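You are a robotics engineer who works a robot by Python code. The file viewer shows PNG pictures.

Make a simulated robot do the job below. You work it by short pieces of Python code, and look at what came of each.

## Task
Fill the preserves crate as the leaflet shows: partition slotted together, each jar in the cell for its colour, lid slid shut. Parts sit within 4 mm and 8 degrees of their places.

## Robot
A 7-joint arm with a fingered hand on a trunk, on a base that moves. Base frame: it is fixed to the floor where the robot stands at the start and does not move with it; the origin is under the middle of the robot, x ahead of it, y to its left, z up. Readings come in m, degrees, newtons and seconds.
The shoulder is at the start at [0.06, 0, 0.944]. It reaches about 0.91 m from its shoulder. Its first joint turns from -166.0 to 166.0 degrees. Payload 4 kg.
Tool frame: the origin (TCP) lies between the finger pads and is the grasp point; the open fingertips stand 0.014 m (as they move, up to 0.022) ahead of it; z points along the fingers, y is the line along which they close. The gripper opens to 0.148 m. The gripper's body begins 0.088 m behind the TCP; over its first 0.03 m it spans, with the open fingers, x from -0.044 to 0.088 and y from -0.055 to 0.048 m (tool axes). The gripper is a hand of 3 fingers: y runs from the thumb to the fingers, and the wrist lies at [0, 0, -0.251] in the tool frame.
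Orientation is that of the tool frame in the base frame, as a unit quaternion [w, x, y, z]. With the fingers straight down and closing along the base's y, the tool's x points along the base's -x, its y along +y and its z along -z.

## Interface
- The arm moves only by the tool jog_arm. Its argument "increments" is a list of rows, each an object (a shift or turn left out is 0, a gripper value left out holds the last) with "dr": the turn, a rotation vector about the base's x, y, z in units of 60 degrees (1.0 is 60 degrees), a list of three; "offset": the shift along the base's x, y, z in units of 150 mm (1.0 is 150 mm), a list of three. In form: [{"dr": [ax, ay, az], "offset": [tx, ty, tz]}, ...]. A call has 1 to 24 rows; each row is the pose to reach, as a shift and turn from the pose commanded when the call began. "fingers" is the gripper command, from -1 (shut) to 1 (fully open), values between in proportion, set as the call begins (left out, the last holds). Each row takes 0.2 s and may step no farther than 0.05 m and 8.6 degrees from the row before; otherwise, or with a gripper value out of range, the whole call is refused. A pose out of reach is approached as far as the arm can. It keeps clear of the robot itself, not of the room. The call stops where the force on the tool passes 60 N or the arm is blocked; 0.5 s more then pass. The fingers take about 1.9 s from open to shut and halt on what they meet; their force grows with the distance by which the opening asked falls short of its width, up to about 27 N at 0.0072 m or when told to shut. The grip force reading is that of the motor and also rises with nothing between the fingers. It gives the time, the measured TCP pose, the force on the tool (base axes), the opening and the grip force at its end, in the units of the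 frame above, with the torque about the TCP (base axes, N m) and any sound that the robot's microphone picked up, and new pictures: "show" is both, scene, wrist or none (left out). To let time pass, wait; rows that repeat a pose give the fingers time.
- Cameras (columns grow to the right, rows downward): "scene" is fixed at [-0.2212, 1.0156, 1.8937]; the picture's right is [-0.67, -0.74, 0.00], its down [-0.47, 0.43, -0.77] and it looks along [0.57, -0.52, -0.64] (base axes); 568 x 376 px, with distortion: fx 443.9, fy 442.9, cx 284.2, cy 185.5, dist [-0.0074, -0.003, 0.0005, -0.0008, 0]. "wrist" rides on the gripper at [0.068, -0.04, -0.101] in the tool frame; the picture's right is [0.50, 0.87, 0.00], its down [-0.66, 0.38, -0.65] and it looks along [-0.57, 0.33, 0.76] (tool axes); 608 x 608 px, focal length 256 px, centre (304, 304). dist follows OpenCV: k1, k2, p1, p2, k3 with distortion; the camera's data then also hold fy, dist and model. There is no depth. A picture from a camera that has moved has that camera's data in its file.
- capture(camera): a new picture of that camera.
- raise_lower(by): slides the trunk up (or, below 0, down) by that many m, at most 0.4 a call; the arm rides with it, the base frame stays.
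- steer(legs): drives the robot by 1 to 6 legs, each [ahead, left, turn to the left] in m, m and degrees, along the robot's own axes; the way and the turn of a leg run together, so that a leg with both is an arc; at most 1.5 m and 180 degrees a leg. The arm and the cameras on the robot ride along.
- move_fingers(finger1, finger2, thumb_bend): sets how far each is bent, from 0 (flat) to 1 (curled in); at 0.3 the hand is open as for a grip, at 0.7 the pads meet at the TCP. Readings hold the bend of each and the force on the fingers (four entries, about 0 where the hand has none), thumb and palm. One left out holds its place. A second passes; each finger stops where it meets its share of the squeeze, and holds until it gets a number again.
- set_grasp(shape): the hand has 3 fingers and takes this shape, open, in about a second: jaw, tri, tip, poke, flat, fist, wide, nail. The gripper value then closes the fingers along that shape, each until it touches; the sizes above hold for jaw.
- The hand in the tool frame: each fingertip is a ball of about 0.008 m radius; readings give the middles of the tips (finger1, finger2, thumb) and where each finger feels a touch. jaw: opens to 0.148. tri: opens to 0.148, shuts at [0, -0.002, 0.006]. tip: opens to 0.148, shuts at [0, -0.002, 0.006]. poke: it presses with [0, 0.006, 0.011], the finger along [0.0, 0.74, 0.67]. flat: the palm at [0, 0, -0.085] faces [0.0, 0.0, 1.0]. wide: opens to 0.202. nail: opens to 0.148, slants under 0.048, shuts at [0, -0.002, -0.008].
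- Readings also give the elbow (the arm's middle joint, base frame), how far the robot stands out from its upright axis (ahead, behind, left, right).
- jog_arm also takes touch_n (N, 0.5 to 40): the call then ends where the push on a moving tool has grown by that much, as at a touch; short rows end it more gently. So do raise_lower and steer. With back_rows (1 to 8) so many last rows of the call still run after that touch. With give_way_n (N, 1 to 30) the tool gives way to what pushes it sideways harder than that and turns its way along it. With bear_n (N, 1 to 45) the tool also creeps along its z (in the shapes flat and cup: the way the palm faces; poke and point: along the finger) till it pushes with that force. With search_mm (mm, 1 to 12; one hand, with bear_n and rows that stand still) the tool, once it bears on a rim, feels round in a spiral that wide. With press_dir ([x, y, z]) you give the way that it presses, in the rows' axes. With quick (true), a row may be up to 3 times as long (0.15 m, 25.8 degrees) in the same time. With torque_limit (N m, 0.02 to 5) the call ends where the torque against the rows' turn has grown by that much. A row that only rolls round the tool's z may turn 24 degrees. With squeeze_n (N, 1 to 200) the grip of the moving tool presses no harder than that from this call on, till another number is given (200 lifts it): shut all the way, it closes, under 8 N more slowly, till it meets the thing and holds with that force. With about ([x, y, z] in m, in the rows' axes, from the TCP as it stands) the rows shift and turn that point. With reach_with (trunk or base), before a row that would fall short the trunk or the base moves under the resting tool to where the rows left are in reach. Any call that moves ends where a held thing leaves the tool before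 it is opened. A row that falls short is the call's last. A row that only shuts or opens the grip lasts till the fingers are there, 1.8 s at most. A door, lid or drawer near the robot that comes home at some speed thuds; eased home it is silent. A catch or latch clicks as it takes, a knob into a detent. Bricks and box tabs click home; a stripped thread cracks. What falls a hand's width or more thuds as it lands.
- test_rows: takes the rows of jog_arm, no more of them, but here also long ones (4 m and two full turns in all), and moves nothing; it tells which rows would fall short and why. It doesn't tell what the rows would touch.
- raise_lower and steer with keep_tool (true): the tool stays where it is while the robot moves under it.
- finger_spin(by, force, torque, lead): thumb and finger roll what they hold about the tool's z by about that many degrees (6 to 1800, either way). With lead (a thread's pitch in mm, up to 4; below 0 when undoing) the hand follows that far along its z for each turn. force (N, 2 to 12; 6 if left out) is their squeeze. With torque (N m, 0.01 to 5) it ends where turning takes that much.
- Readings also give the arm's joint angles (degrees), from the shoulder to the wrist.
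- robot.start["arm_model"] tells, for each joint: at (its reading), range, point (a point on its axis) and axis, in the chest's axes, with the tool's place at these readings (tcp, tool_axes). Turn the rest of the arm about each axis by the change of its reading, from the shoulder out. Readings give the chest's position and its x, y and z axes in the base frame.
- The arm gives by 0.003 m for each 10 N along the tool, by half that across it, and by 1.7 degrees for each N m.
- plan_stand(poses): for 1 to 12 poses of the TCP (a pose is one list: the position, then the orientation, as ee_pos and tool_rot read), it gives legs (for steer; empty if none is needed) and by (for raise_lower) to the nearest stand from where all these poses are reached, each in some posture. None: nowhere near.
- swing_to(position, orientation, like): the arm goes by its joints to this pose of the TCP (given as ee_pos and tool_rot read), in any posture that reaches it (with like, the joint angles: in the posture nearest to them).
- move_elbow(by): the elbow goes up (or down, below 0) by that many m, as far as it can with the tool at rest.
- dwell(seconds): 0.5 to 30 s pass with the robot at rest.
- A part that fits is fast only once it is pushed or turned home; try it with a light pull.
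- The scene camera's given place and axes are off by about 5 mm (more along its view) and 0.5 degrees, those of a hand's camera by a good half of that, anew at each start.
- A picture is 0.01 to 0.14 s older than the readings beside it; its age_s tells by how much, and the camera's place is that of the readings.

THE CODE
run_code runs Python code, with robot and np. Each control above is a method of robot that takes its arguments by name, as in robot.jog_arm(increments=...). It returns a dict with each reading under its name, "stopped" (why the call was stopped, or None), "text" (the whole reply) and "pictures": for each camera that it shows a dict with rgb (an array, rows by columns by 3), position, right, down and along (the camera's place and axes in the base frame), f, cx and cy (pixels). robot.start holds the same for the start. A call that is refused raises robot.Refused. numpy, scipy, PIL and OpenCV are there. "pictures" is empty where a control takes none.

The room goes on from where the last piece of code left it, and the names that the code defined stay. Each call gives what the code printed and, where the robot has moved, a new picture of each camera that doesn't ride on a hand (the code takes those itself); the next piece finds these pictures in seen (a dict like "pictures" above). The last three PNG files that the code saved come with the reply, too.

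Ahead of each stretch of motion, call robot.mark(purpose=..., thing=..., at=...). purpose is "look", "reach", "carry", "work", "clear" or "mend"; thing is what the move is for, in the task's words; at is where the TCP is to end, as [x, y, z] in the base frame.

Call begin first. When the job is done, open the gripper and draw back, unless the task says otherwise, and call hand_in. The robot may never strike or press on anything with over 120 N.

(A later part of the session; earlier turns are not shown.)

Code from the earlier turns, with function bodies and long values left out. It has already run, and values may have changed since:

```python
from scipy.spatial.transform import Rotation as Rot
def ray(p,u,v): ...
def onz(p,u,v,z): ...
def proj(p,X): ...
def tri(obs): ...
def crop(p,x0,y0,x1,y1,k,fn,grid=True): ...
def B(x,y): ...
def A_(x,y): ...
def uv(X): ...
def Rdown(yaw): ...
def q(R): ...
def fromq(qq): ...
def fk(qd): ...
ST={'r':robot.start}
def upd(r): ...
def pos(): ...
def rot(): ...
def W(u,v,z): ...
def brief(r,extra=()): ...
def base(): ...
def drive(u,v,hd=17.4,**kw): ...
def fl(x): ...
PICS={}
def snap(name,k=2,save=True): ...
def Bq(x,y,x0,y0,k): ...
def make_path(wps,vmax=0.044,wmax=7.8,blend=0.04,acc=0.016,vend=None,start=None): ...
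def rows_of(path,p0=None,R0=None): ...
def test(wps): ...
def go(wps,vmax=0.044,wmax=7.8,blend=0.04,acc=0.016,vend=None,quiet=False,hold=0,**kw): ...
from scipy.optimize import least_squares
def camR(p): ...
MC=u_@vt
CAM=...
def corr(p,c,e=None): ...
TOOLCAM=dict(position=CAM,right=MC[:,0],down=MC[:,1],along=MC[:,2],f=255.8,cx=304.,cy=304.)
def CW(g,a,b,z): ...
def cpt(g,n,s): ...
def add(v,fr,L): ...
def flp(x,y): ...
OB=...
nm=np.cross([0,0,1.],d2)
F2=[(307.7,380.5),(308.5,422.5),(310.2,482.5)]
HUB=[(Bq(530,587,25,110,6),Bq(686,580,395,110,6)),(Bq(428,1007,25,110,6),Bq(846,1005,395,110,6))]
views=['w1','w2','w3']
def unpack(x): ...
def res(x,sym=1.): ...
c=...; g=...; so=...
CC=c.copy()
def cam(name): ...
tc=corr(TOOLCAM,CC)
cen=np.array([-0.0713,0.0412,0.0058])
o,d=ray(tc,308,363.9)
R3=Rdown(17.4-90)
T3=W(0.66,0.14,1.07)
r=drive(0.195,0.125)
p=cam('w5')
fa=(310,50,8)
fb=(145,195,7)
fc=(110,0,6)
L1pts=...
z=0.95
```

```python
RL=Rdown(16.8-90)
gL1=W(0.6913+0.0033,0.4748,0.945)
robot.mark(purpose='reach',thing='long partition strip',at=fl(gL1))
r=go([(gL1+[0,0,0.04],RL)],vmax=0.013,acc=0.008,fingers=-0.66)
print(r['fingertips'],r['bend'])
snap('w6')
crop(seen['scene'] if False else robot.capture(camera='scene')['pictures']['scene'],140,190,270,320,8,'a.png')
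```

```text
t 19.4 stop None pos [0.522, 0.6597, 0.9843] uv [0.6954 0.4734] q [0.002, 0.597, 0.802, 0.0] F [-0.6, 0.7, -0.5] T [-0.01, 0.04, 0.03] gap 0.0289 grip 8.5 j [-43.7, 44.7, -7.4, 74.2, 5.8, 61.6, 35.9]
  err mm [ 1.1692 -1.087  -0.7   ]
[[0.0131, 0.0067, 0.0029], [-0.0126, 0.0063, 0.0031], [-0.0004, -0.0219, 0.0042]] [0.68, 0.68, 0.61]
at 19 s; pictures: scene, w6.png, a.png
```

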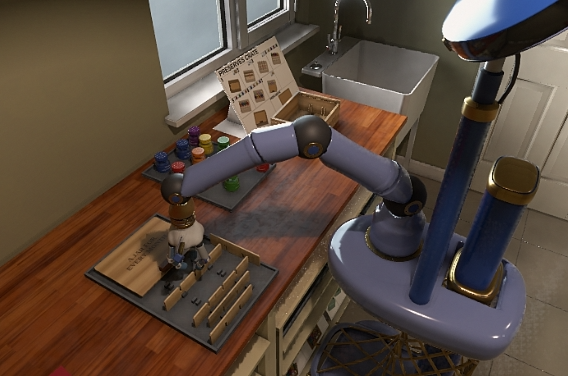

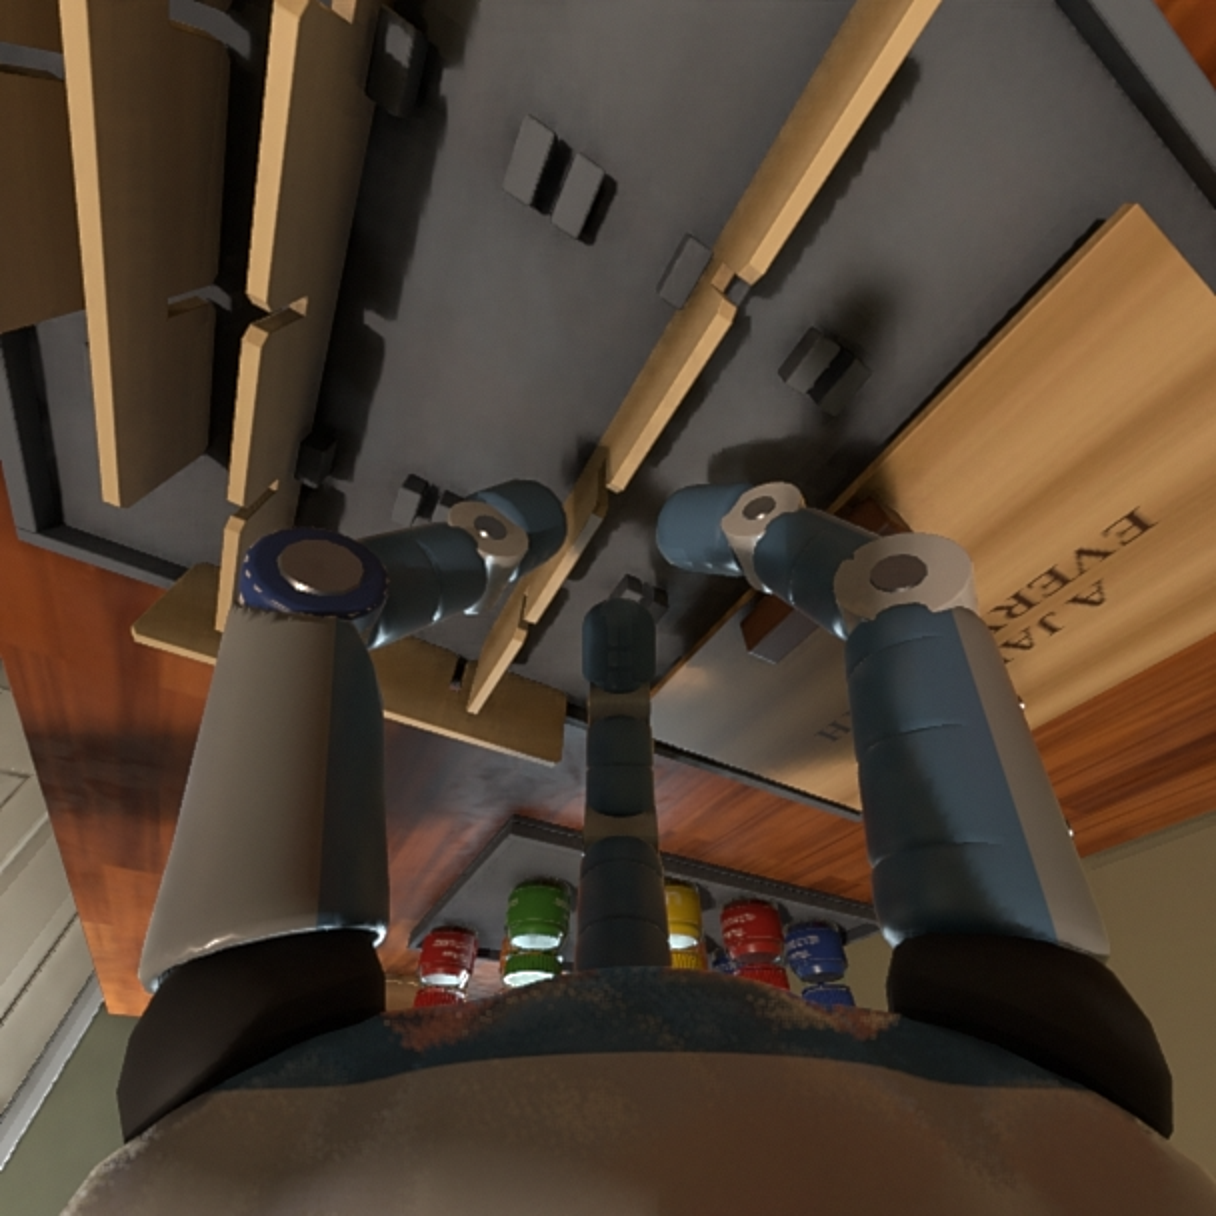

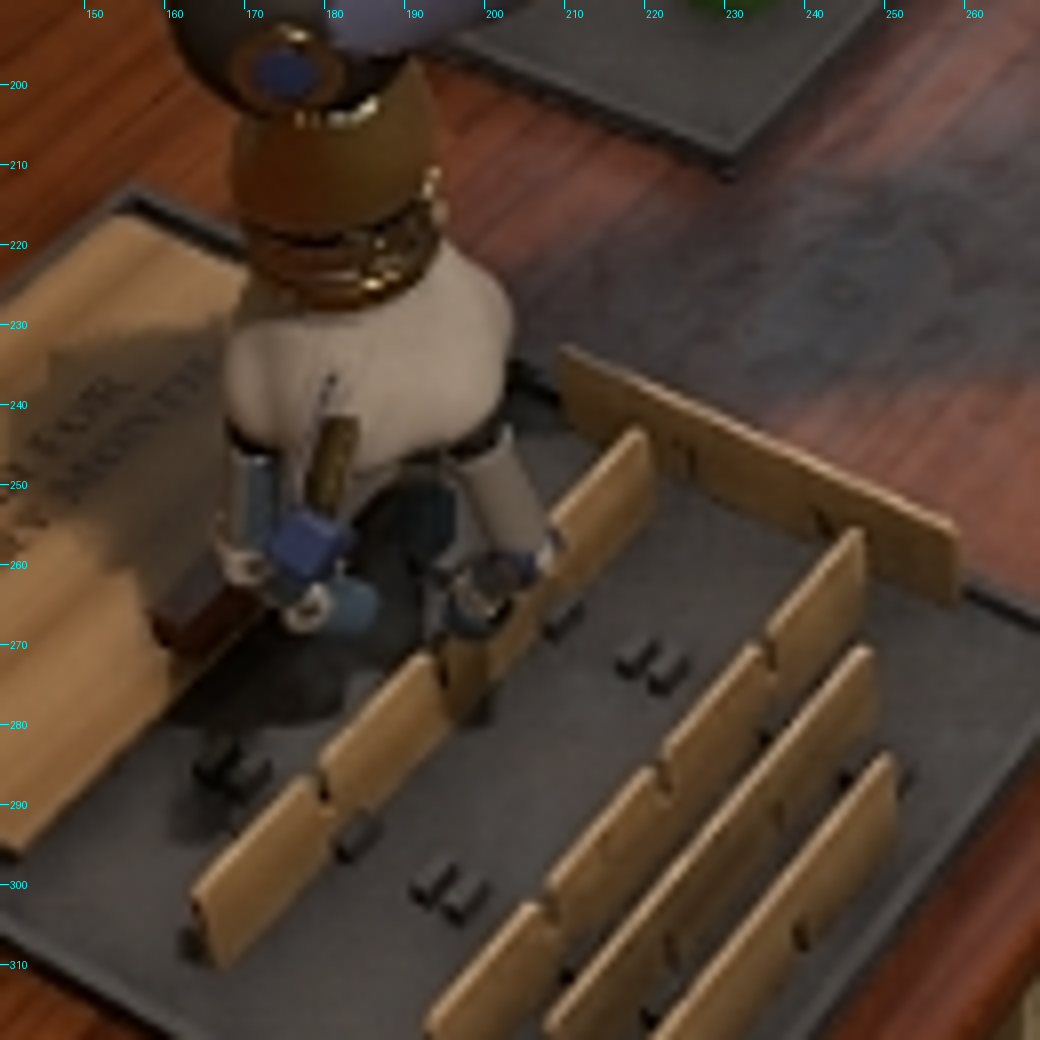

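```python
tc=corr(TOOLCAM,CC)
def onplane(p,u,v,n,dd):
    o,d=ray(p,u,v); return o+d*(dd-o@n)/(d@n)
e1=np.array([.866,.5,0]); n1=np.array([.5,-.866,0]); et=np.array([0,-1.,0]); nt=np.array([1.,0,0])
for nm_,pt,e_,n_ in [('open f1 dist',HUB[0][1],e1,n1),('open f1 mid',HUB[1][1],e1,n1),('open th dist',HUB[0][0],et,nt),('open th mid',HUB[1][0],et,nt),
   ('cl f1 dist',(758/2-.5,508/2-.5),e1,n1),('cl f1 mid',(898/2-.5,573/2-.5),e1,n1),('cl th dist',(487/2-.5,527/2-.5),et,nt),('cl th mid',(322/2-.5,567/2-.5),et,nt)]:
    print(nm_,[ (round(float(X@e_),4),round(float(X[2]),4)) for X in [onplane(tc,*pt,n_,dd) for dd in (0.008,0.010)]])
p5=cam('w5');p6=cam('w6')
crop(p6,230,100,420,360,5,'a.png')
crop(p6,55,120,185,340,6,'b.png')
print(proj(tc,ST['r']['fingertips']))
```

```text
open f1 dist [(0.0785, -0.0194), (0.0771, -0.0222)]
open f1 mid [(0.0672, -0.0512), (0.0661, -0.0529)]
open th dist [(0.0787, -0.0196), (0.0774, -0.0225)]
open th mid [(0.0668, -0.0505), (0.0659, -0.0523)]
cl f1 dist [(0.0362, -0.0124), (0.0362, -0.0154)]
cl f1 mid [(0.0501, -0.0433), (0.0496, -0.0453)]
cl th dist [(0.0345, -0.0178), (0.0347, -0.0208)]
cl th mid [(0.0541, -0.0442), (0.0537, -0.0463)]
[[334.2889 268.7143]
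 [306.9919 302.8859]
 [269.4388 262.884 ]]
at 19 s; pictures: a.png, b.png
```

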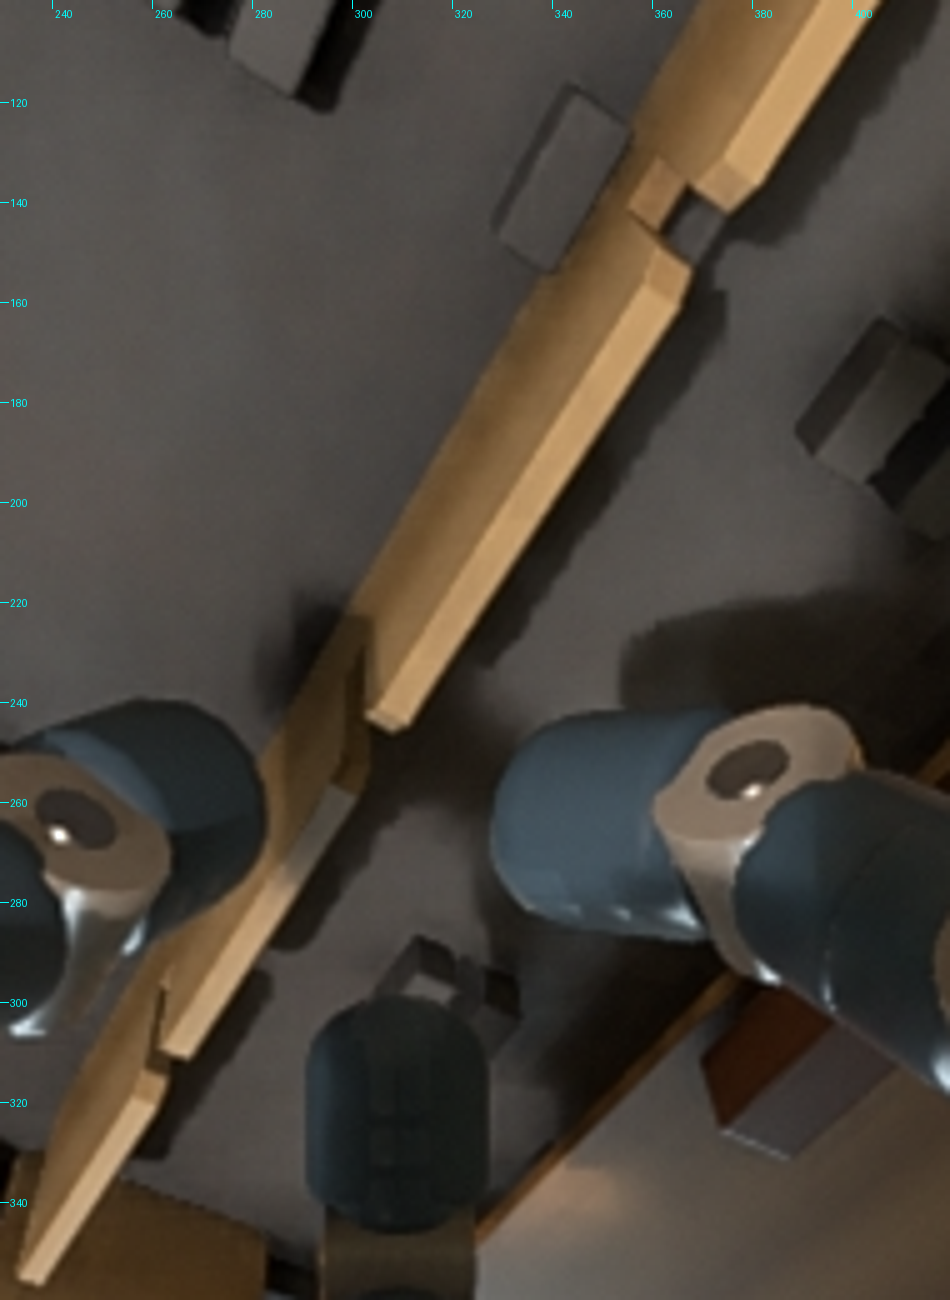

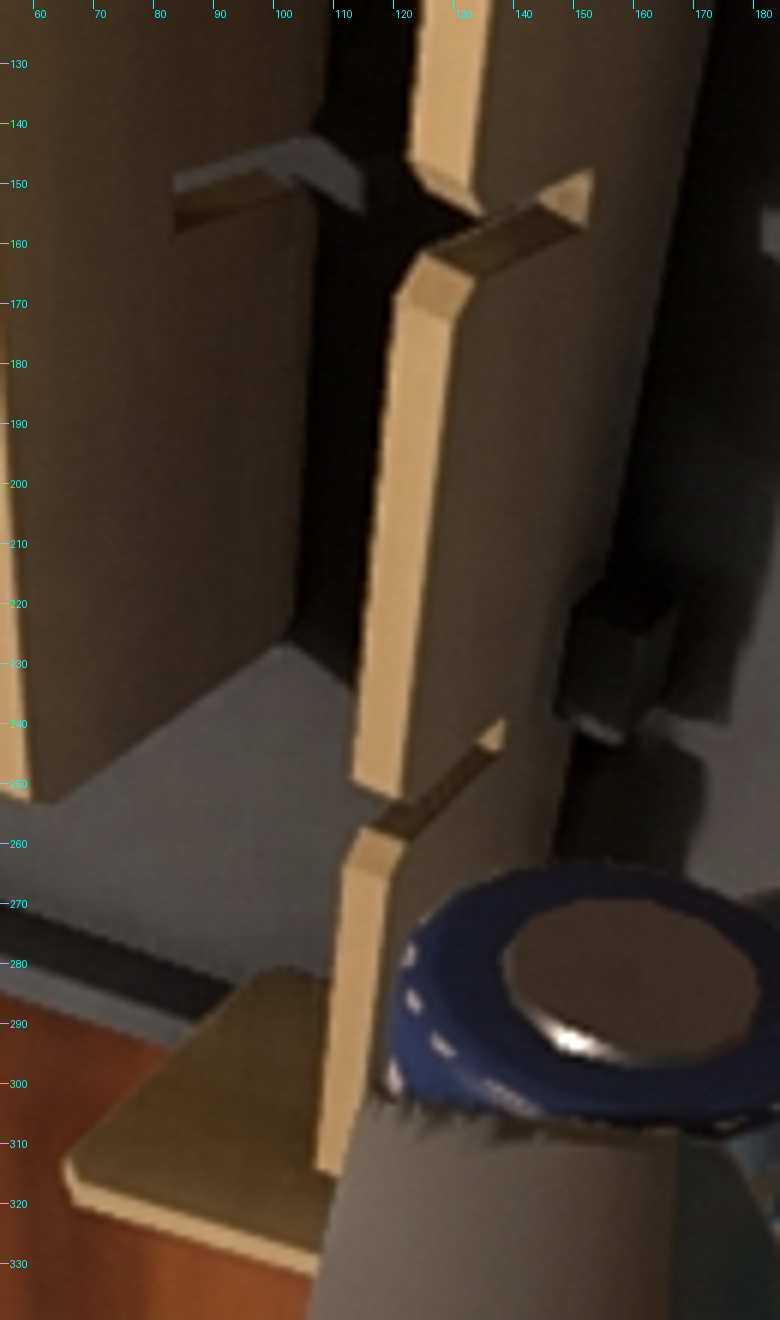

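```python
f6=(230,100,5)
P6=[Bq(735,171,*f6),Bq(663,294,*f6),Bq(391,713,*f6),Bq(346,787,*f6),Bq(176,1055,*f6),Bq(152,1099,*f6),Bq(30,1282,*f6)]
for a,b in zip(L1pts[1:],P6):
    X,e_=tri([(p5,*a),(p6,*b)]); print(uv(X),round(X[2],4),e_)
for z in (0.952,0.955):
    print(np.array([uv(onz(p6,*a,z)) for a in P6]).T)
print(uv(p6['position']),p6['position'][2],uv(pos()))
fb6=(55,120,6)
for n,a,b in [('L2',Bq(700,922,*fc),Bq(441,168,*fb6)),('L2',Bq(672,997,*fc),Bq(423,307,*fb6)),('L2',Bq(563,1328,*fc),Bq(376,790,*fb6)),('L2',Bq(390,245,*fb),Bq(367,871,*fb6)),('S1bot',Bq(428,1245,*fc),Bq(287,640,*fb6)),('S3top',Bq(73,543,*fb),Bq(77,1197,*fb6)),('S3bot',Bq(180,378,*fb),Bq(268,966,*fb6))]:
    X,e_=tri([(p5,*a),(p6,*b)]); print(n,uv(X),round(X[2],4),e_)
```

```text
[0.6738 0.5415] 1.0171 [0.0002, 0.0002]
[0.6839 0.5318] 0.9814 [0.0011, 0.0011]
[0.6928 0.4787] 0.9476 [0.0009, 0.0009]
[0.6933 0.4658] 0.9448 [0.0005, 0.0005]
[0.6915 0.417 ] 0.9496 [0.0005, 0.0005]
[0.6919 0.4057] 0.9483 [0.0001, 0.0001]
[0.6903 0.3579] 0.9515 [0.0006, 0.0006]
[[0.6913 0.6917 0.6907 0.6908 0.6904 0.6908 0.6896]
 [0.5414 0.5306 0.4809 0.4697 0.4193 0.4094 0.3588]]
[[0.6905 0.6909 0.6899 0.69   0.6896 0.69   0.6888]
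 [0.5414 0.5308 0.4822 0.4713 0.422  0.4124 0.3629]]
[0.6548 0.5412] 1.0868826317442877 [0.6954 0.4734]
L2 [0.5971 0.482 ] 0.9543 [0.0011, 0.0011]
L2 [0.5969 0.4719] 0.9551 [0.0006, 0.0006]
L2 [0.5958 0.4204] 0.9526 [0.001, 0.001]
L2 [0.596  0.4113] 0.954 [0.0006, 0.0006]
S1bot [0.5656 0.3989] 0.9091 [0.0011, 0.0011]
S3top [0.5676 0.3415] 0.9531 [0.0006, 0.0006]
S3bot [0.5661 0.3456] 0.9115 [0.0008, 0.0008]
at 19 s; pictures: none, as the robot has not moved
```

```python
def campose(p):
    R=camR(p)@MC.T; return p['position']-R@CAM, Rot.from_matrix(R)
def fkpose(r):
    t,R,_=fk(r['joint angles']); A=np.array(r['chest axes']).T
    return np.array(r['chest position'])+A@t, Rot.from_matrix(A@R)
for k in ['w0','w1','w2','w3','w4','w5','w6']:
    p=PICS[k]; r=p['r']; a,Ra=campose(p); b,Rb=fkpose(r); e_=np.array(r['ee_pos']); Re=fromq(r['tool_rot'])
    print(k,'cam-ee',((a-e_)*1000).round(1),'fk-ee',((b-e_)*1000).round(1),'rot cam-ee',np.degrees((Ra*Re.inv()).as_rotvec()).round(2),'fk-ee',np.degrees((Rb*Re.inv()).as_rotvec()).round(2))
for i in range(3):
    pp=robot.capture(camera='wrist')['pictures']['wrist']; print(pp['position'],pp['right'],pp['age_s'])
print(PICS['w6']['position'])
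```

```text
w0 cam-ee [-0.2  0.3 -0.2] fk-ee [ 0.9 -0.4 -1.4] rot cam-ee [-0.06 -0.03  0.06] fk-ee [0.05 0.14 0.05]
w1 cam-ee [ 0.7  0.7 -0.8] fk-ee [-0.1 -0.2 -0.9] rot cam-ee [ 0.   -0.06 -0.1 ] fk-ee [-0.02  0.12  0.04]
w2 cam-ee [-0.5 -0.2  1.1] fk-ee [-0.5 -0.4  0.1] rot cam-ee [0.04 0.07 0.06] fk-ee [0.1  0.23 0.03]
w3 cam-ee [-0.5 -0.1 -0.1] fk-ee [-0.7 -0.2 -0.5] rot cam-ee [ 0.03 -0.04 -0.02] fk-ee [0.04 0.06 0.07]
w4 cam-ee [-0.5  0.2  0.3] fk-ee [ 0.5 -0.5 -0. ] rot cam-ee [-0.04 -0.01  0.04] fk-ee [ 0.07 -0.   -0.04]
w5 cam-ee [ 0.6 -0.6  0.6] fk-ee [-0.4  0.8 -0.3] rot cam-ee [ 0.   -0.02  0.  ] fk-ee [0.08 0.06 0.07]
w6 cam-ee [-1.5  1.3  0.2] fk-ee [-0.9  0.9  0.7] rot cam-ee [-0.15  0.07 -0.01] fk-ee [-0.05  0.18 -0.02]
[0.4628 0.716  1.0867] [ 0.6859  0.7277 -0.0015] 0.086
[0.4628 0.716  1.0867] [ 0.6859  0.7277 -0.0015] 0.086
[0.4628 0.716  1.0867] [ 0.6859  0.7277 -0.0015] 0.086
[0.4628 0.716  1.0867]
at 19 s; pictures: none, as the robot has not moved
```

```python
FKB=np.array([0,0,0.0004])
def best(r,p=None):
    Ps=[np.array(r['ee_pos']),fkpose(r)[0]+FKB]; Re=fromq(r['tool_rot']); rv=[np.zeros(3)]
    if p is not None:
        a,Ra=campose(p); Ps.append(a); rv.append((Ra*Re.inv()).as_rotvec())
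    return np.mean(Ps,0), Rot.from_rotvec(np.mean(rv,0))*Re
def avgpic(p):
    t,R=best(p['r'],p); M=R.as_matrix()@MC; d=dict(p); d.update(position=t+R.apply(CAM),right=M[:,0],down=M[:,1],along=M[:,2],tcp=t,R=R); return d
def upd(r):
    if 'ee_pos' in r:
        ST['r']=r
        ST['best']=best(r,robot.capture(camera='wrist')['pictures']['wrist'])
    return r
def pos(): return ST['best'][0].copy()
def rot(): return ST['best'][1]
upd(ST['r'])
def cam(name): return corr(avgpic(PICS[name]),CC)
AV={v:avgpic(PICS[v]) for v in views}
def res(x,sym=1.):
    g,c,e=unpack(x); cams={v:corr(AV[v],c,e[v]) for v in views}; r=[]
    for v,n,s,px,w in OB: r+=list((proj(cams[v],cpt(g,n,s))[0]-px)*w/0.4)
    r+=list(c[:3]/0.003)+list(c[3:]/np.radians(.3))
    for v in views: r+=list(e[v][:3]/0.00035)+list(e[v][3:]/np.radians(.06))
    tc=corr(TOOLCAM,c)
    for (u0,v0),dist in zip(F2,[.195,.16,.135]):
        o,d=ray(tc,u0,v0); r.append(sym*((o+d*dist)@nm)/0.0004)
    return np.array(r)
so=least_squares(res,so.x,loss='soft_l1',x_scale=1e-3); g,c,e=unpack(so.x)
print({k:round(float(v),4) for k,v in g.items()},np.degrees(g['yaw'])); print('cam',c[:3]*1000,np.degrees(c[3:]),so.cost)
CC=c.copy(); G=dict(g); tc=corr(TOOLCAM,CC); print(tc['position'])
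p5=cam('w5');p6=cam('w6')
for z in (0.953,):
    A5=np.array([uv(onz(p5,*a,z)) for a in L1pts[1:]]); A6=np.array([uv(onz(p6,*a,z)) for a in P6]); print(A5.T,A6.T,sep='\n')
print(uv(pos()),pos()[2])
```

```text
{'x': 0.8727, 'y': -0.1248, 'yaw': 0.3743, 'Z0': 0.9041, 'Zf': 0.9147, 'Hl': 0.9848, 'H': 0.9982, 'Ao': 0.0976, 'Ai': 0.0878, 'Bo': 0.1278, 'Bg': 0.1228, 'Bi': 0.1176, 'lip': 0.0138} 21.444591757390633
cam [-2.7114  1.8357  1.4564] [-0.0719 -0.0538  0.1347] 27.241155614066503
[ 0.0653 -0.0406 -0.1026]
[[0.6923 0.6918 0.6916 0.6908 0.6904 0.6901 0.6899]
 [0.5413 0.5297 0.4812 0.4697 0.4201 0.4099 0.3603]]
[[0.6914 0.6918 0.6908 0.6909 0.6905 0.6909 0.6897]
 [0.541  0.5302 0.4808 0.4698 0.4197 0.4099 0.3597]]
[0.6948 0.4744] 0.984746406944276
at 19 s; pictures: none, as the robot has not moved
```

```python
def grip(val,n=1,**kw):
    r=upd(robot.jog_arm(increments=[{'offset':[0,0,0]}]*n,fingers=val,**kw)); brief(r); print(r['fingertips'],r['bend'],r['finger forces']); return r
gL1=W(0.6910+0.005,0.4753,0.945)
r=go([(gL1,RL)],vmax=0.014,acc=0.006,fingers=-0.6); print(r['fingertips'],r['finger forces'])
if not r['stopped'] and abs(r['force'][2])<3:
    r=grip(-1); print(r['text'])
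snap('w7')
```

```text
t 20.8 stop None pos [0.5217, 0.6618, 0.9452] uv [0.6957 0.4755] q [-0.003, 0.597, 0.802, -0.001] F [0.6, -0.5, 0.3] T [-0.01, 0.03, -0.01] gap 0.0285 grip 0.1 j [-43.1, 48.1, -6.8, 75.4, 6.4, 57.0, 35.3]
  err mm [ 0.0454 -0.3798  0.3349]
[[0.0195, 0.0112, 0.0055], [-0.019, 0.0116, 0.006], [-0.0001, -0.0217, 0.006]] [0.1, 0.1, 0.0, 0.1, 0.0, 0.1]
t 22.1 stop None pos [0.5216, 0.6618, 0.9456] uv [0.6956 0.4755] q [-0.003, 0.597, 0.802, -0.001] F [0.8, 0.6, 0.5] T [0.03, 0.02, -0.01] gap 0.001 grip 8.8 j [-43.1, 48.0, -6.8, 75.4, 6.4, 56.9, 35.3]
[[0.0067, 0.0054, 0.0069], [-0.0081, 0.005, 0.0073], [-0.0006, -0.0116, 0.0071]] [0.69, 0.69, 0.69] [1.6, 1.4, 0.0, 0.0, 1.9, 0.1]
time: 22.1
ee_pos: [0.5216, 0.6618, 0.9456]
tool_rot: [-0.003, 0.597, 0.802, -0.001]
force: [0.8, 0.6, 0.5]
mean force: [-0.01, -0.11, 0.17]
wrist_torque: [0.03, 0.02, -0.01]
finger_gap: 0.001
grip_force: 8.8
shape: jaw
bend: [0.69, 0.69, 0.69]
finger forces: [1.6, 1.4, 0.0, 0.0, 1.9, 0.1]
fingertips: [[0.0067, 0.0054, 0.0069], [-0.0081, 0.005, 0.0073], [-0.0006, -0.0116, 0.0071]]
touch: [[0.0045, -0.0001, 0.0072], [-0.0044, -0.0003, 0.007], [-0.0008, -0.0061, 0.0075]]
joint angles: [-43.1, 48.0, -6.8, 75.4, 6.4, 56.9, 35.3]
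elbow: [0.3462, 0.4276, 1.3392]
joints allow a turn about the tool's z of: [160.0, -240.0]
trunk travel left (down, up): [-0.579, 0.011]
robot x, y, heading: [0.1495, 0.1781, 16.9]
stands out: [0.554, 0.318, 0.451, 0.319]
chest position: [0.1501, 0.1762, 1.1443]
chest axes: [[0.9568, 0.2908, -0.0001], [-0.2908, 0.9568, -0.0002], [0.0, 0.0002, 1.0]]
at 22 s; pictures: scene, w7.png
```

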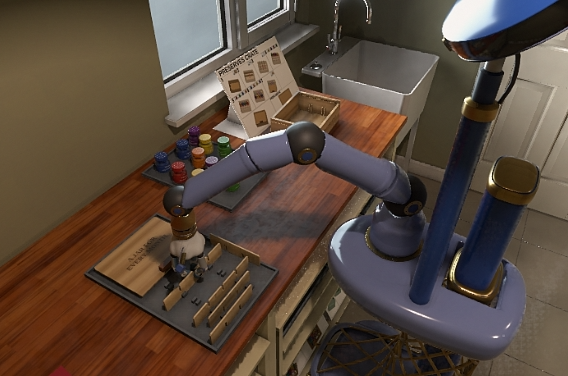

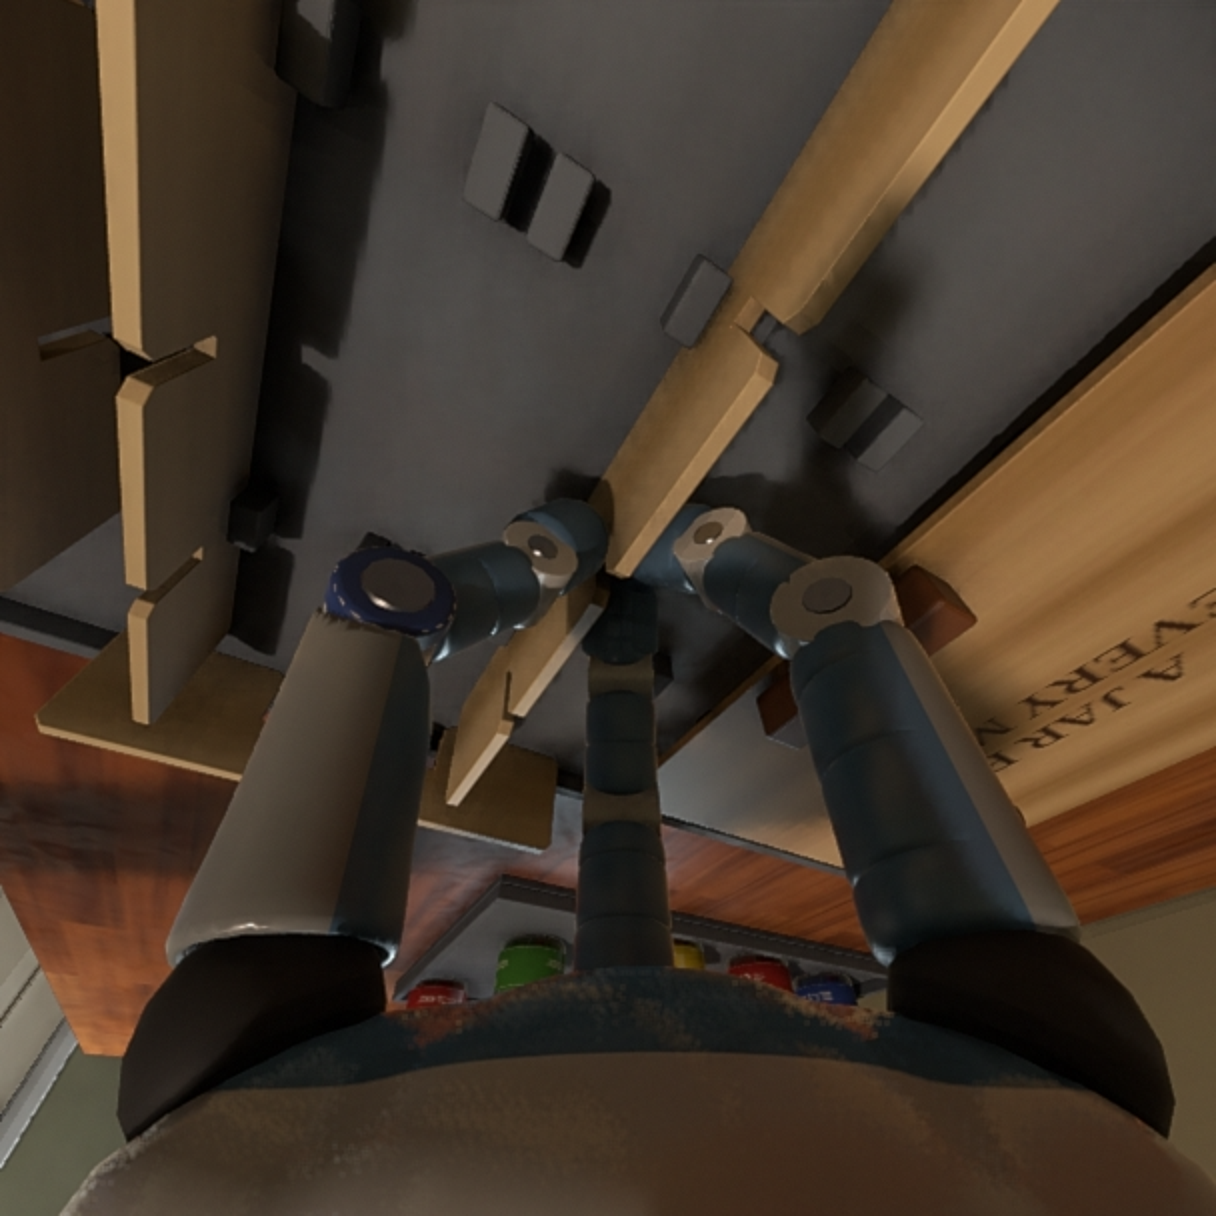

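```python
def CP(a,b,z): return CW(G,a,b,z)
HD=np.degrees(G['yaw']); cu=np.array([np.cos(G['yaw']),np.sin(G['yaw']),0]); cv=np.array([-cu[1],cu[0],0])
robot.mark(purpose='carry',thing='long partition strip',at=fl(CP(0.033,0,0.952)))
r=go([(pos()+[0,0,0.07],RL)],vmax=0.025,acc=0.007); print(r['fingertips'],r['finger forces'],r.get('touch'))
snap('w8')
```

```text
t 23.8 stop None pos [0.5217, 0.6614, 1.0147] uv [0.6956 0.4751] q [-0.003, 0.593, 0.805, 0.0] F [0.7, -0.1, -0.5] T [-0.05, -0.02, -0.01] gap 0.0018 grip 26.8 j [-43.2, 42.7, -6.9, 72.0, 5.5, 65.5, 35.5]
  err mm [-0.5513  0.1067 -0.5558]
[[0.0052, 0.0027, 0.0053], [-0.0053, 0.0017, 0.005], [-0.0002, -0.0068, 0.0036]] [0.0, 0.0, 0.0, 0.0, 0.0, 0.1] None
at 24 s; pictures: scene, w8.png
```

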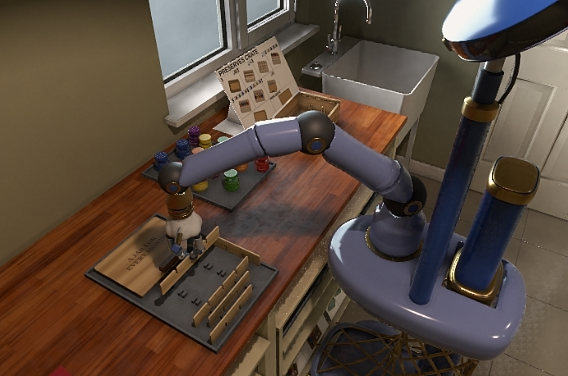

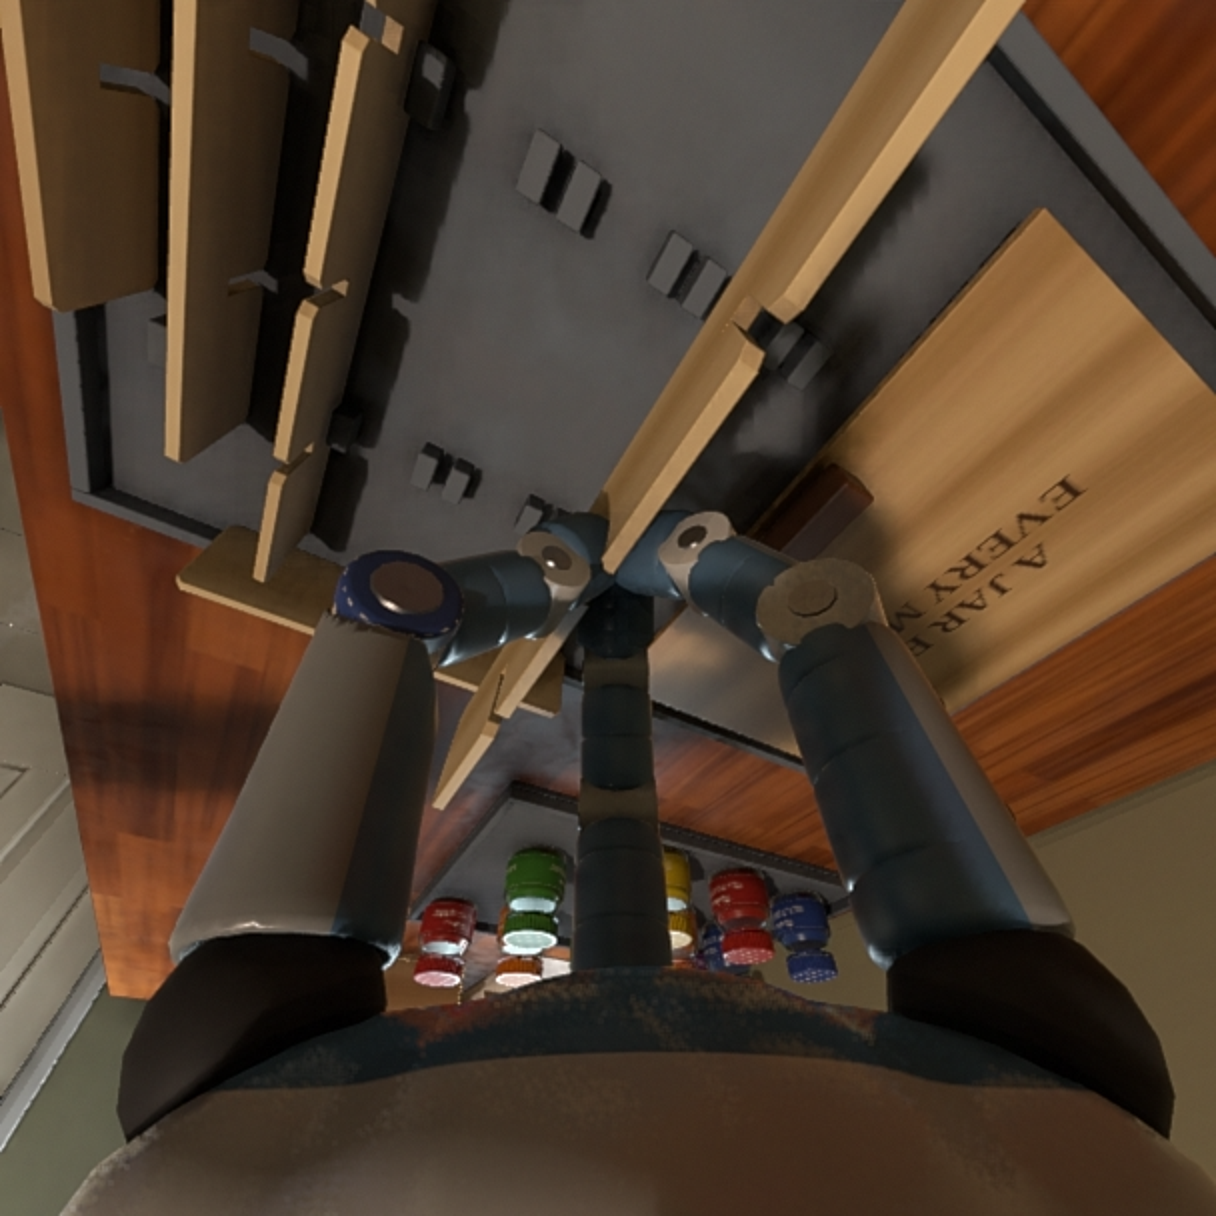

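```python
print(r['text'])
crop(PICS['w8'],335,0,525,200,6,'a.png')
crop(PICS['w8'],205,235,365,415,7,'b.png')
crop(PICS['w7'],205,235,365,415,7,'c.png')
```

```text
time: 23.8
ee_pos: [0.5217, 0.6614, 1.0147]
tool_rot: [-0.003, 0.593, 0.805, 0.0]
force: [0.7, -0.1, -0.5]
wrist_torque: [-0.05, -0.02, -0.01]
finger_gap: 0.0018
grip_force: 26.8
shape: jaw
bend: [0.71, 0.71, 0.69]
finger forces: [0.0, 0.0, 0.0, 0.0, 0.0, 0.1]
fingertips: [[0.0052, 0.0027, 0.0053], [-0.0053, 0.0017, 0.005], [-0.0002, -0.0068, 0.0036]]
joint angles: [-43.2, 42.7, -6.9, 72.0, 5.5, 65.5, 35.5]
elbow: [0.3377, 0.4137, 1.3658]
joints allow a turn about the tool's z of: [160.0, -240.0]
trunk travel left (down, up): [-0.579, 0.011]
robot x, y, heading: [0.1495, 0.1781, 16.9]
stands out: [0.551, 0.318, 0.451, 0.319]
chest position: [0.1502, 0.1762, 1.1443]
chest axes: [[0.9568, 0.2908, -0.0001], [-0.2908, 0.9568, -0.0002], [0.0, 0.0002, 1.0]]
at 24 s; pictures: a.png, b.png, c.png
```

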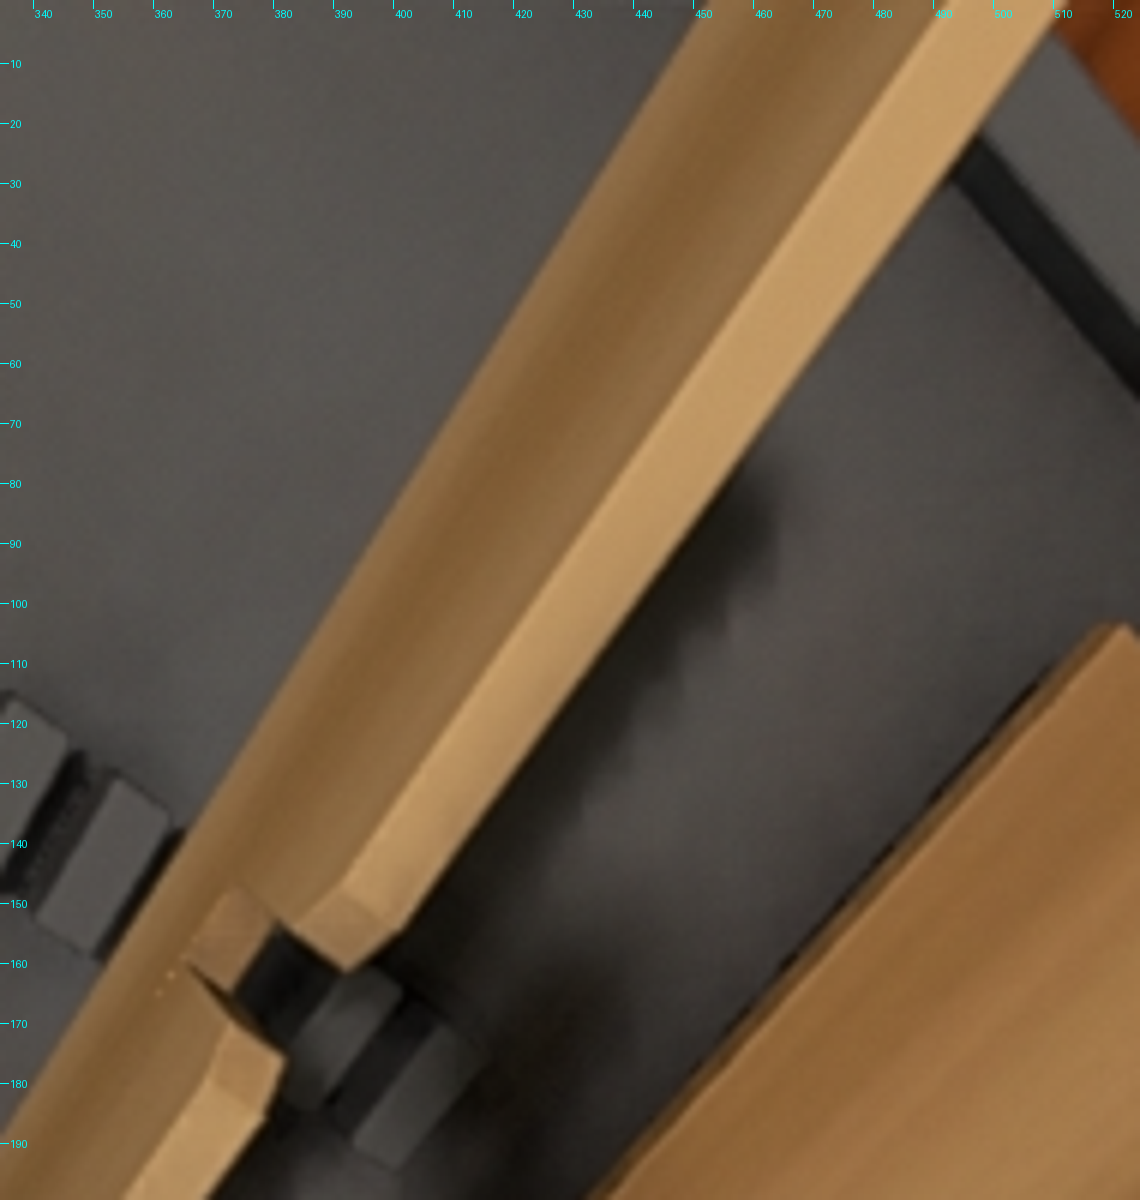

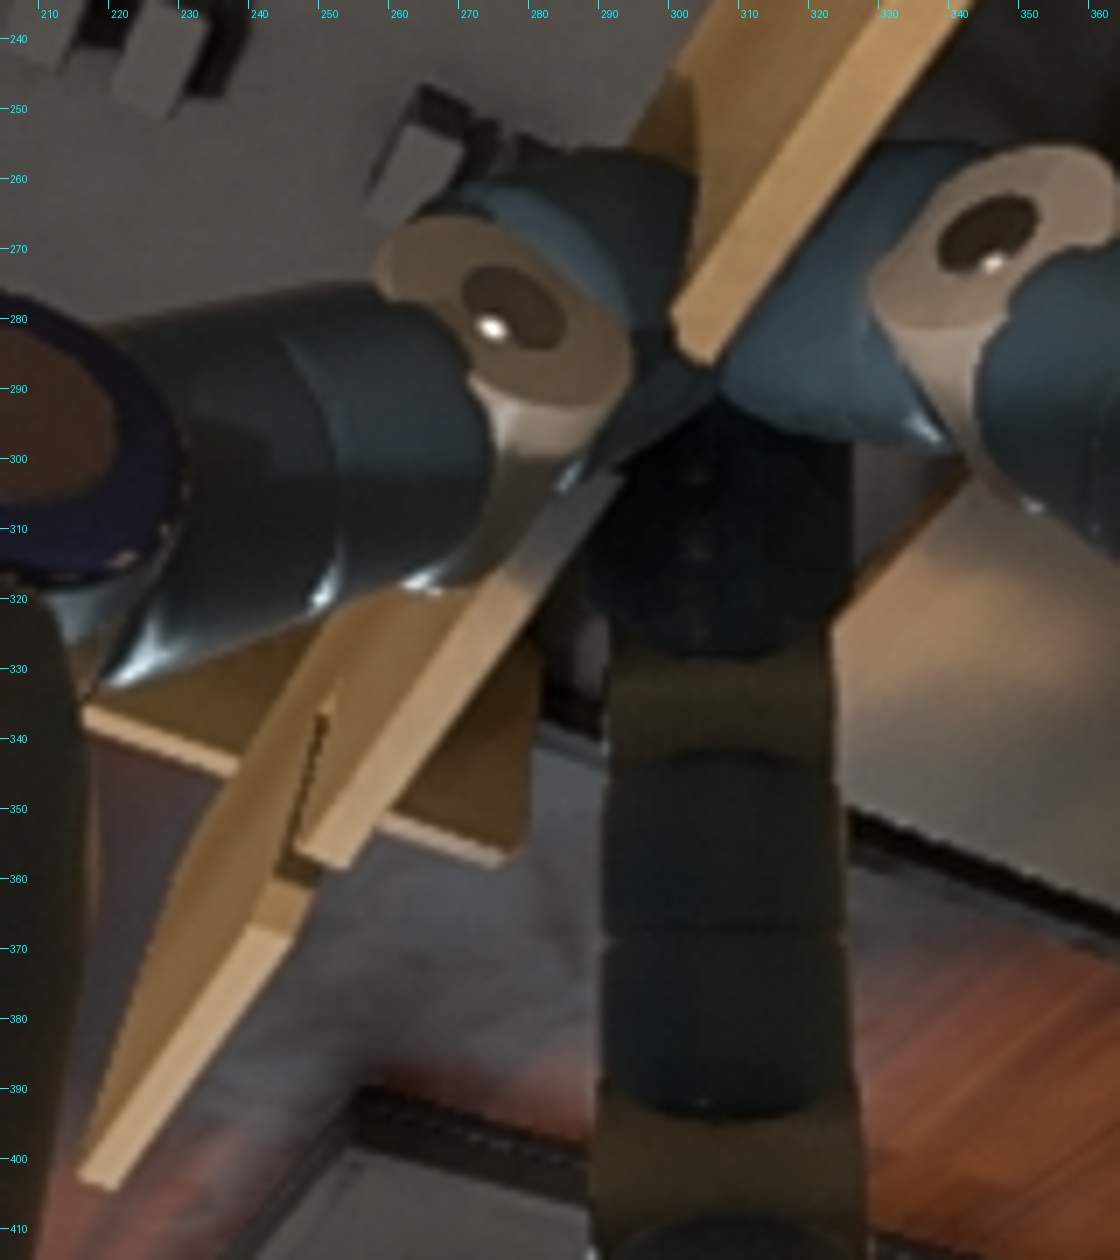

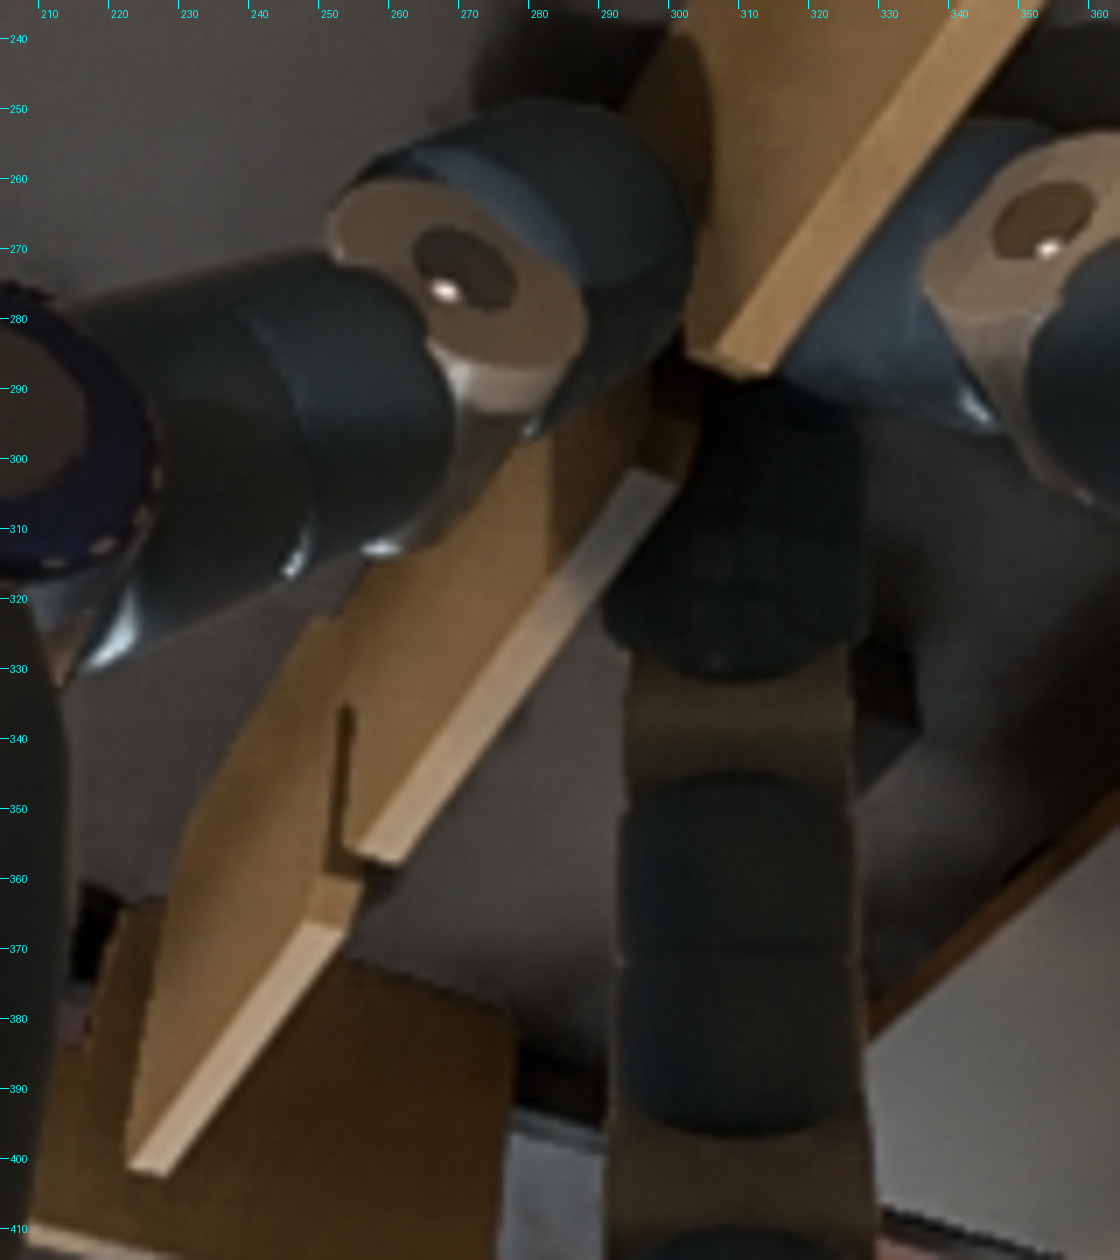

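```python
PITCH=0.0598
# strip frame: origin top centre, x along, y across (thumb side negative), z down
def fit_strip(pts,lines,free=True,dims=None,camera=None,x0=None):
    camera=tc if camera is None else camera
    D=dict(t=.002,e=.0056,s=.0026,ch=.003,H=.043,sd=.022,L=.1141) if dims is None else dict(dims)
    keys=list(D) if free else []
    def f(x):
        d=dict(D); d.update(zip(keys,x[6:])); d['p']=PITCH
        R=Rot.from_rotvec(x[3:6]); r=[]
        for ex,px in pts: r+=list(proj(camera,x[:3]+R.apply(eval(ex,{},d)))[0]-px)
        for ex,px in lines:
            y,z=eval(ex,{},d); a,b=proj(camera,x[:3]+R.apply([[.06,y,z],[-.06,y,z]])); t_=(b-a)/np.linalg.norm(b-a)
            r.append(t_[0]*(px[1]-a[1])-t_[1]*(px[0]-a[0]))
        r+=[(d[k]-D[k])/0.002*.3 for k in keys]
        return np.array(r)
    so=least_squares(f,np.r_[[0,-.003,-.008,0,0,0] if x0 is None else x0,[D[k] for k in keys]],x_scale=1e-3,loss='soft_l1',f_scale=.5)
    sd=np.sqrt(np.diag(np.linalg.inv(so.jac.T@so.jac)))*.4
    print('pos mm',so.x[:3]*1000,'rot',np.degrees(so.x[3:6]),'sd',sd[:3]*1000,np.degrees(sd[3:6]),dict(zip(keys,so.x[6:].round(4))),'rms',np.sqrt(np.mean(so.fun**2)),np.abs(so.fun).max())
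    d=dict(D); d.update(zip(keys,so.x[6:])); return so.x[:3],Rot.from_rotvec(so.x[3:6]),d
A=lambda x,y:np.array(Bq(x,y,335,0,6)); Bb=lambda x,y:np.array(Bq(x,y,205,235,7))
pts=[('p+e,-t,0',A(341,886)),('p+e,t,0',A(402,930)),('p+s,-t,ch',A(288,925)),('p+s,t,ch',A(348,972)),('p+s,-t,sd',A(231,885)),('p-s,-t,sd',A(186,962)),('p-s,-t,ch',A(229,1022)),('p-s,t,ch',A(287,1058)),('p-e,-t,0',A(208,1078)),('p-e,t,0',A(267,1118)),
 ('-p+e,-t,0',Bb(297,850)),('-p+e,t,0',Bb(347,870)),('-p-e,-t,0',Bb(247,923)),('-p-e,t,0',Bb(292,941)),('-L,-t,0',Bb(77,1178)),('-L,t,0',Bb(113,1192)),('-p-s,-t,ch',Bb(272,873)),('-p-s,t,ch',Bb(316,888)),('-e,t,0',Bb(624,480))]
lines=[('-t,0',A(937,0)),('t,0',A(1068,0)),('-t,H',A(710,0)),('-t,H',A(100,965)),('-t,H',A(0,1130)),('-t,H',Bb(712,0)),('-t,H',Bb(250,740)),('-t,0',Bb(888,0)),('t,0',Bb(975,0))]
sp,sR,DIM=fit_strip(pts,lines)
```

```text
pos mm [  0.6276  -7.3405 -10.5048] rot [-3.4193 -0.9318  0.2595] sd [0.048  0.1373 0.3501] [0.6376 0.3113 0.1078] {'t': np.float64(0.0021), 'e': np.float64(0.0055), 's': np.float64(0.0026), 'ch': np.float64(0.0035), 'H': np.float64(0.0444), 'sd': np.float64(0.0211), 'L': np.float64(0.1133)} rms 0.3901525053883342 1.4222634501119131
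at 24 s; pictures: none, as the robot has not moved
```

```python
def CL(X): 
    d=np.array(X)-np.array([G['x'],G['y'],0]); return np.array([d@cu,d@cv,X[2]])
p2=cam('w2'); p3=cam('w3')
def oncb(p,px,b): return CL(onplane(p,*px,cv,CP(0,b,0)@cv))
fa=(25,110,6); fb=(395,110,6)
for n,px in [('R f1',Bq(912,598,*fa)),('R f1 back',Bq(925,628,*fa)),('R f2 front',Bq(932,660,*fa)),('R f2 back',Bq(942,688,*fa)),('R b1 front',Bq(1022,948,*fa)),('R b1 back',Bq(1030,972,*fa)),('R b2 f',Bq(1040,995,*fa)),('R b2 b',Bq(1048,1020,*fa)),
  ('L f1',Bq(257,588,*fb)),('L f1 b',Bq(245,613,*fb)),('L f2',Bq(237,655,*fb)),('L f2 b',Bq(225,680,*fb)),('L b1',Bq(140,943,*fb)),('L b1 b',Bq(132,962,*fb)),('L b2',Bq(122,988,*fb)),('L b2b',Bq(115,1008,*fb))]:
    print(n,CL(onz(p2,*px,G['Zf'])))
for n,px,b in [('R f1 top',Bq(752,722,*fa),-1),('R f2 top',Bq(790,820,*fa),-1),('R b1 top',Bq(912,1100,*fa),-1),('R b2 top',Bq(935,1167,*fa),-1),('L f1 top',Bq(420,712,*fb),1),('L f2 top',Bq(381,810,*fb),1),('L b1 top',Bq(260,1094,*fb),1),('L b2 top',Bq(233,1160,*fb),1)]:
    print(n,oncb(p2,px,b*G['Bi']))
f3=(145,290,8)
for px in [(555,465),(645,490),(922,577),(1010,585)]: print('w3 top',oncb(p3,Bq(*px,*f3),-G['Bi']))
```

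```text
R f1 [-0.0373 -0.1132  0.9147]
R f1 back [-0.0329 -0.1127  0.9147]
R f2 front [-0.0281 -0.1132  0.9147]
R f2 back [-0.0237 -0.1131  0.9147]
R b1 front [ 0.0222 -0.1142  0.9147]
R b1 back [ 0.0271 -0.1142  0.9147]
R b2 f [ 0.0319 -0.1138  0.9147]
R b2 b [ 0.0372 -0.1138  0.9147]
L f1 [-0.0374  0.1128  0.9147]
L f1 b [-0.0338  0.1122  0.9147]
L f2 [-0.0276  0.1131  0.9147]
L f2 b [-0.0237  0.1126  0.9147]
L b1 [0.0225 0.1129 0.9147]
L b1 b [0.0263 0.1127 0.9147]
L b2 [0.0316 0.1124 0.9147]
L b2b [0.0358 0.1124 0.9147]
R f1 top [-0.0371 -0.1176  0.9558]
R f2 top [-0.024  -0.1176  0.9565]
R b1 top [ 0.0229 -0.1176  0.9557]
R b2 top [ 0.035  -0.1176  0.957 ]
L f1 top [-0.0366  0.1176  0.9548]
L f2 top [-0.0235  0.1176  0.9553]
L b1 top [0.0233 0.1176 0.9552]
L b2 top [0.0361 0.1176 0.9554]
w3 top [-0.0365 -0.1176  0.9561]
w3 top [-0.0226 -0.1176  0.9555]
w3 top [ 0.0234 -0.1176  0.9553]
w3 top [ 0.0386 -0.1176  0.9515]
at 24 s; pictures: none, as the robot has not moved
```

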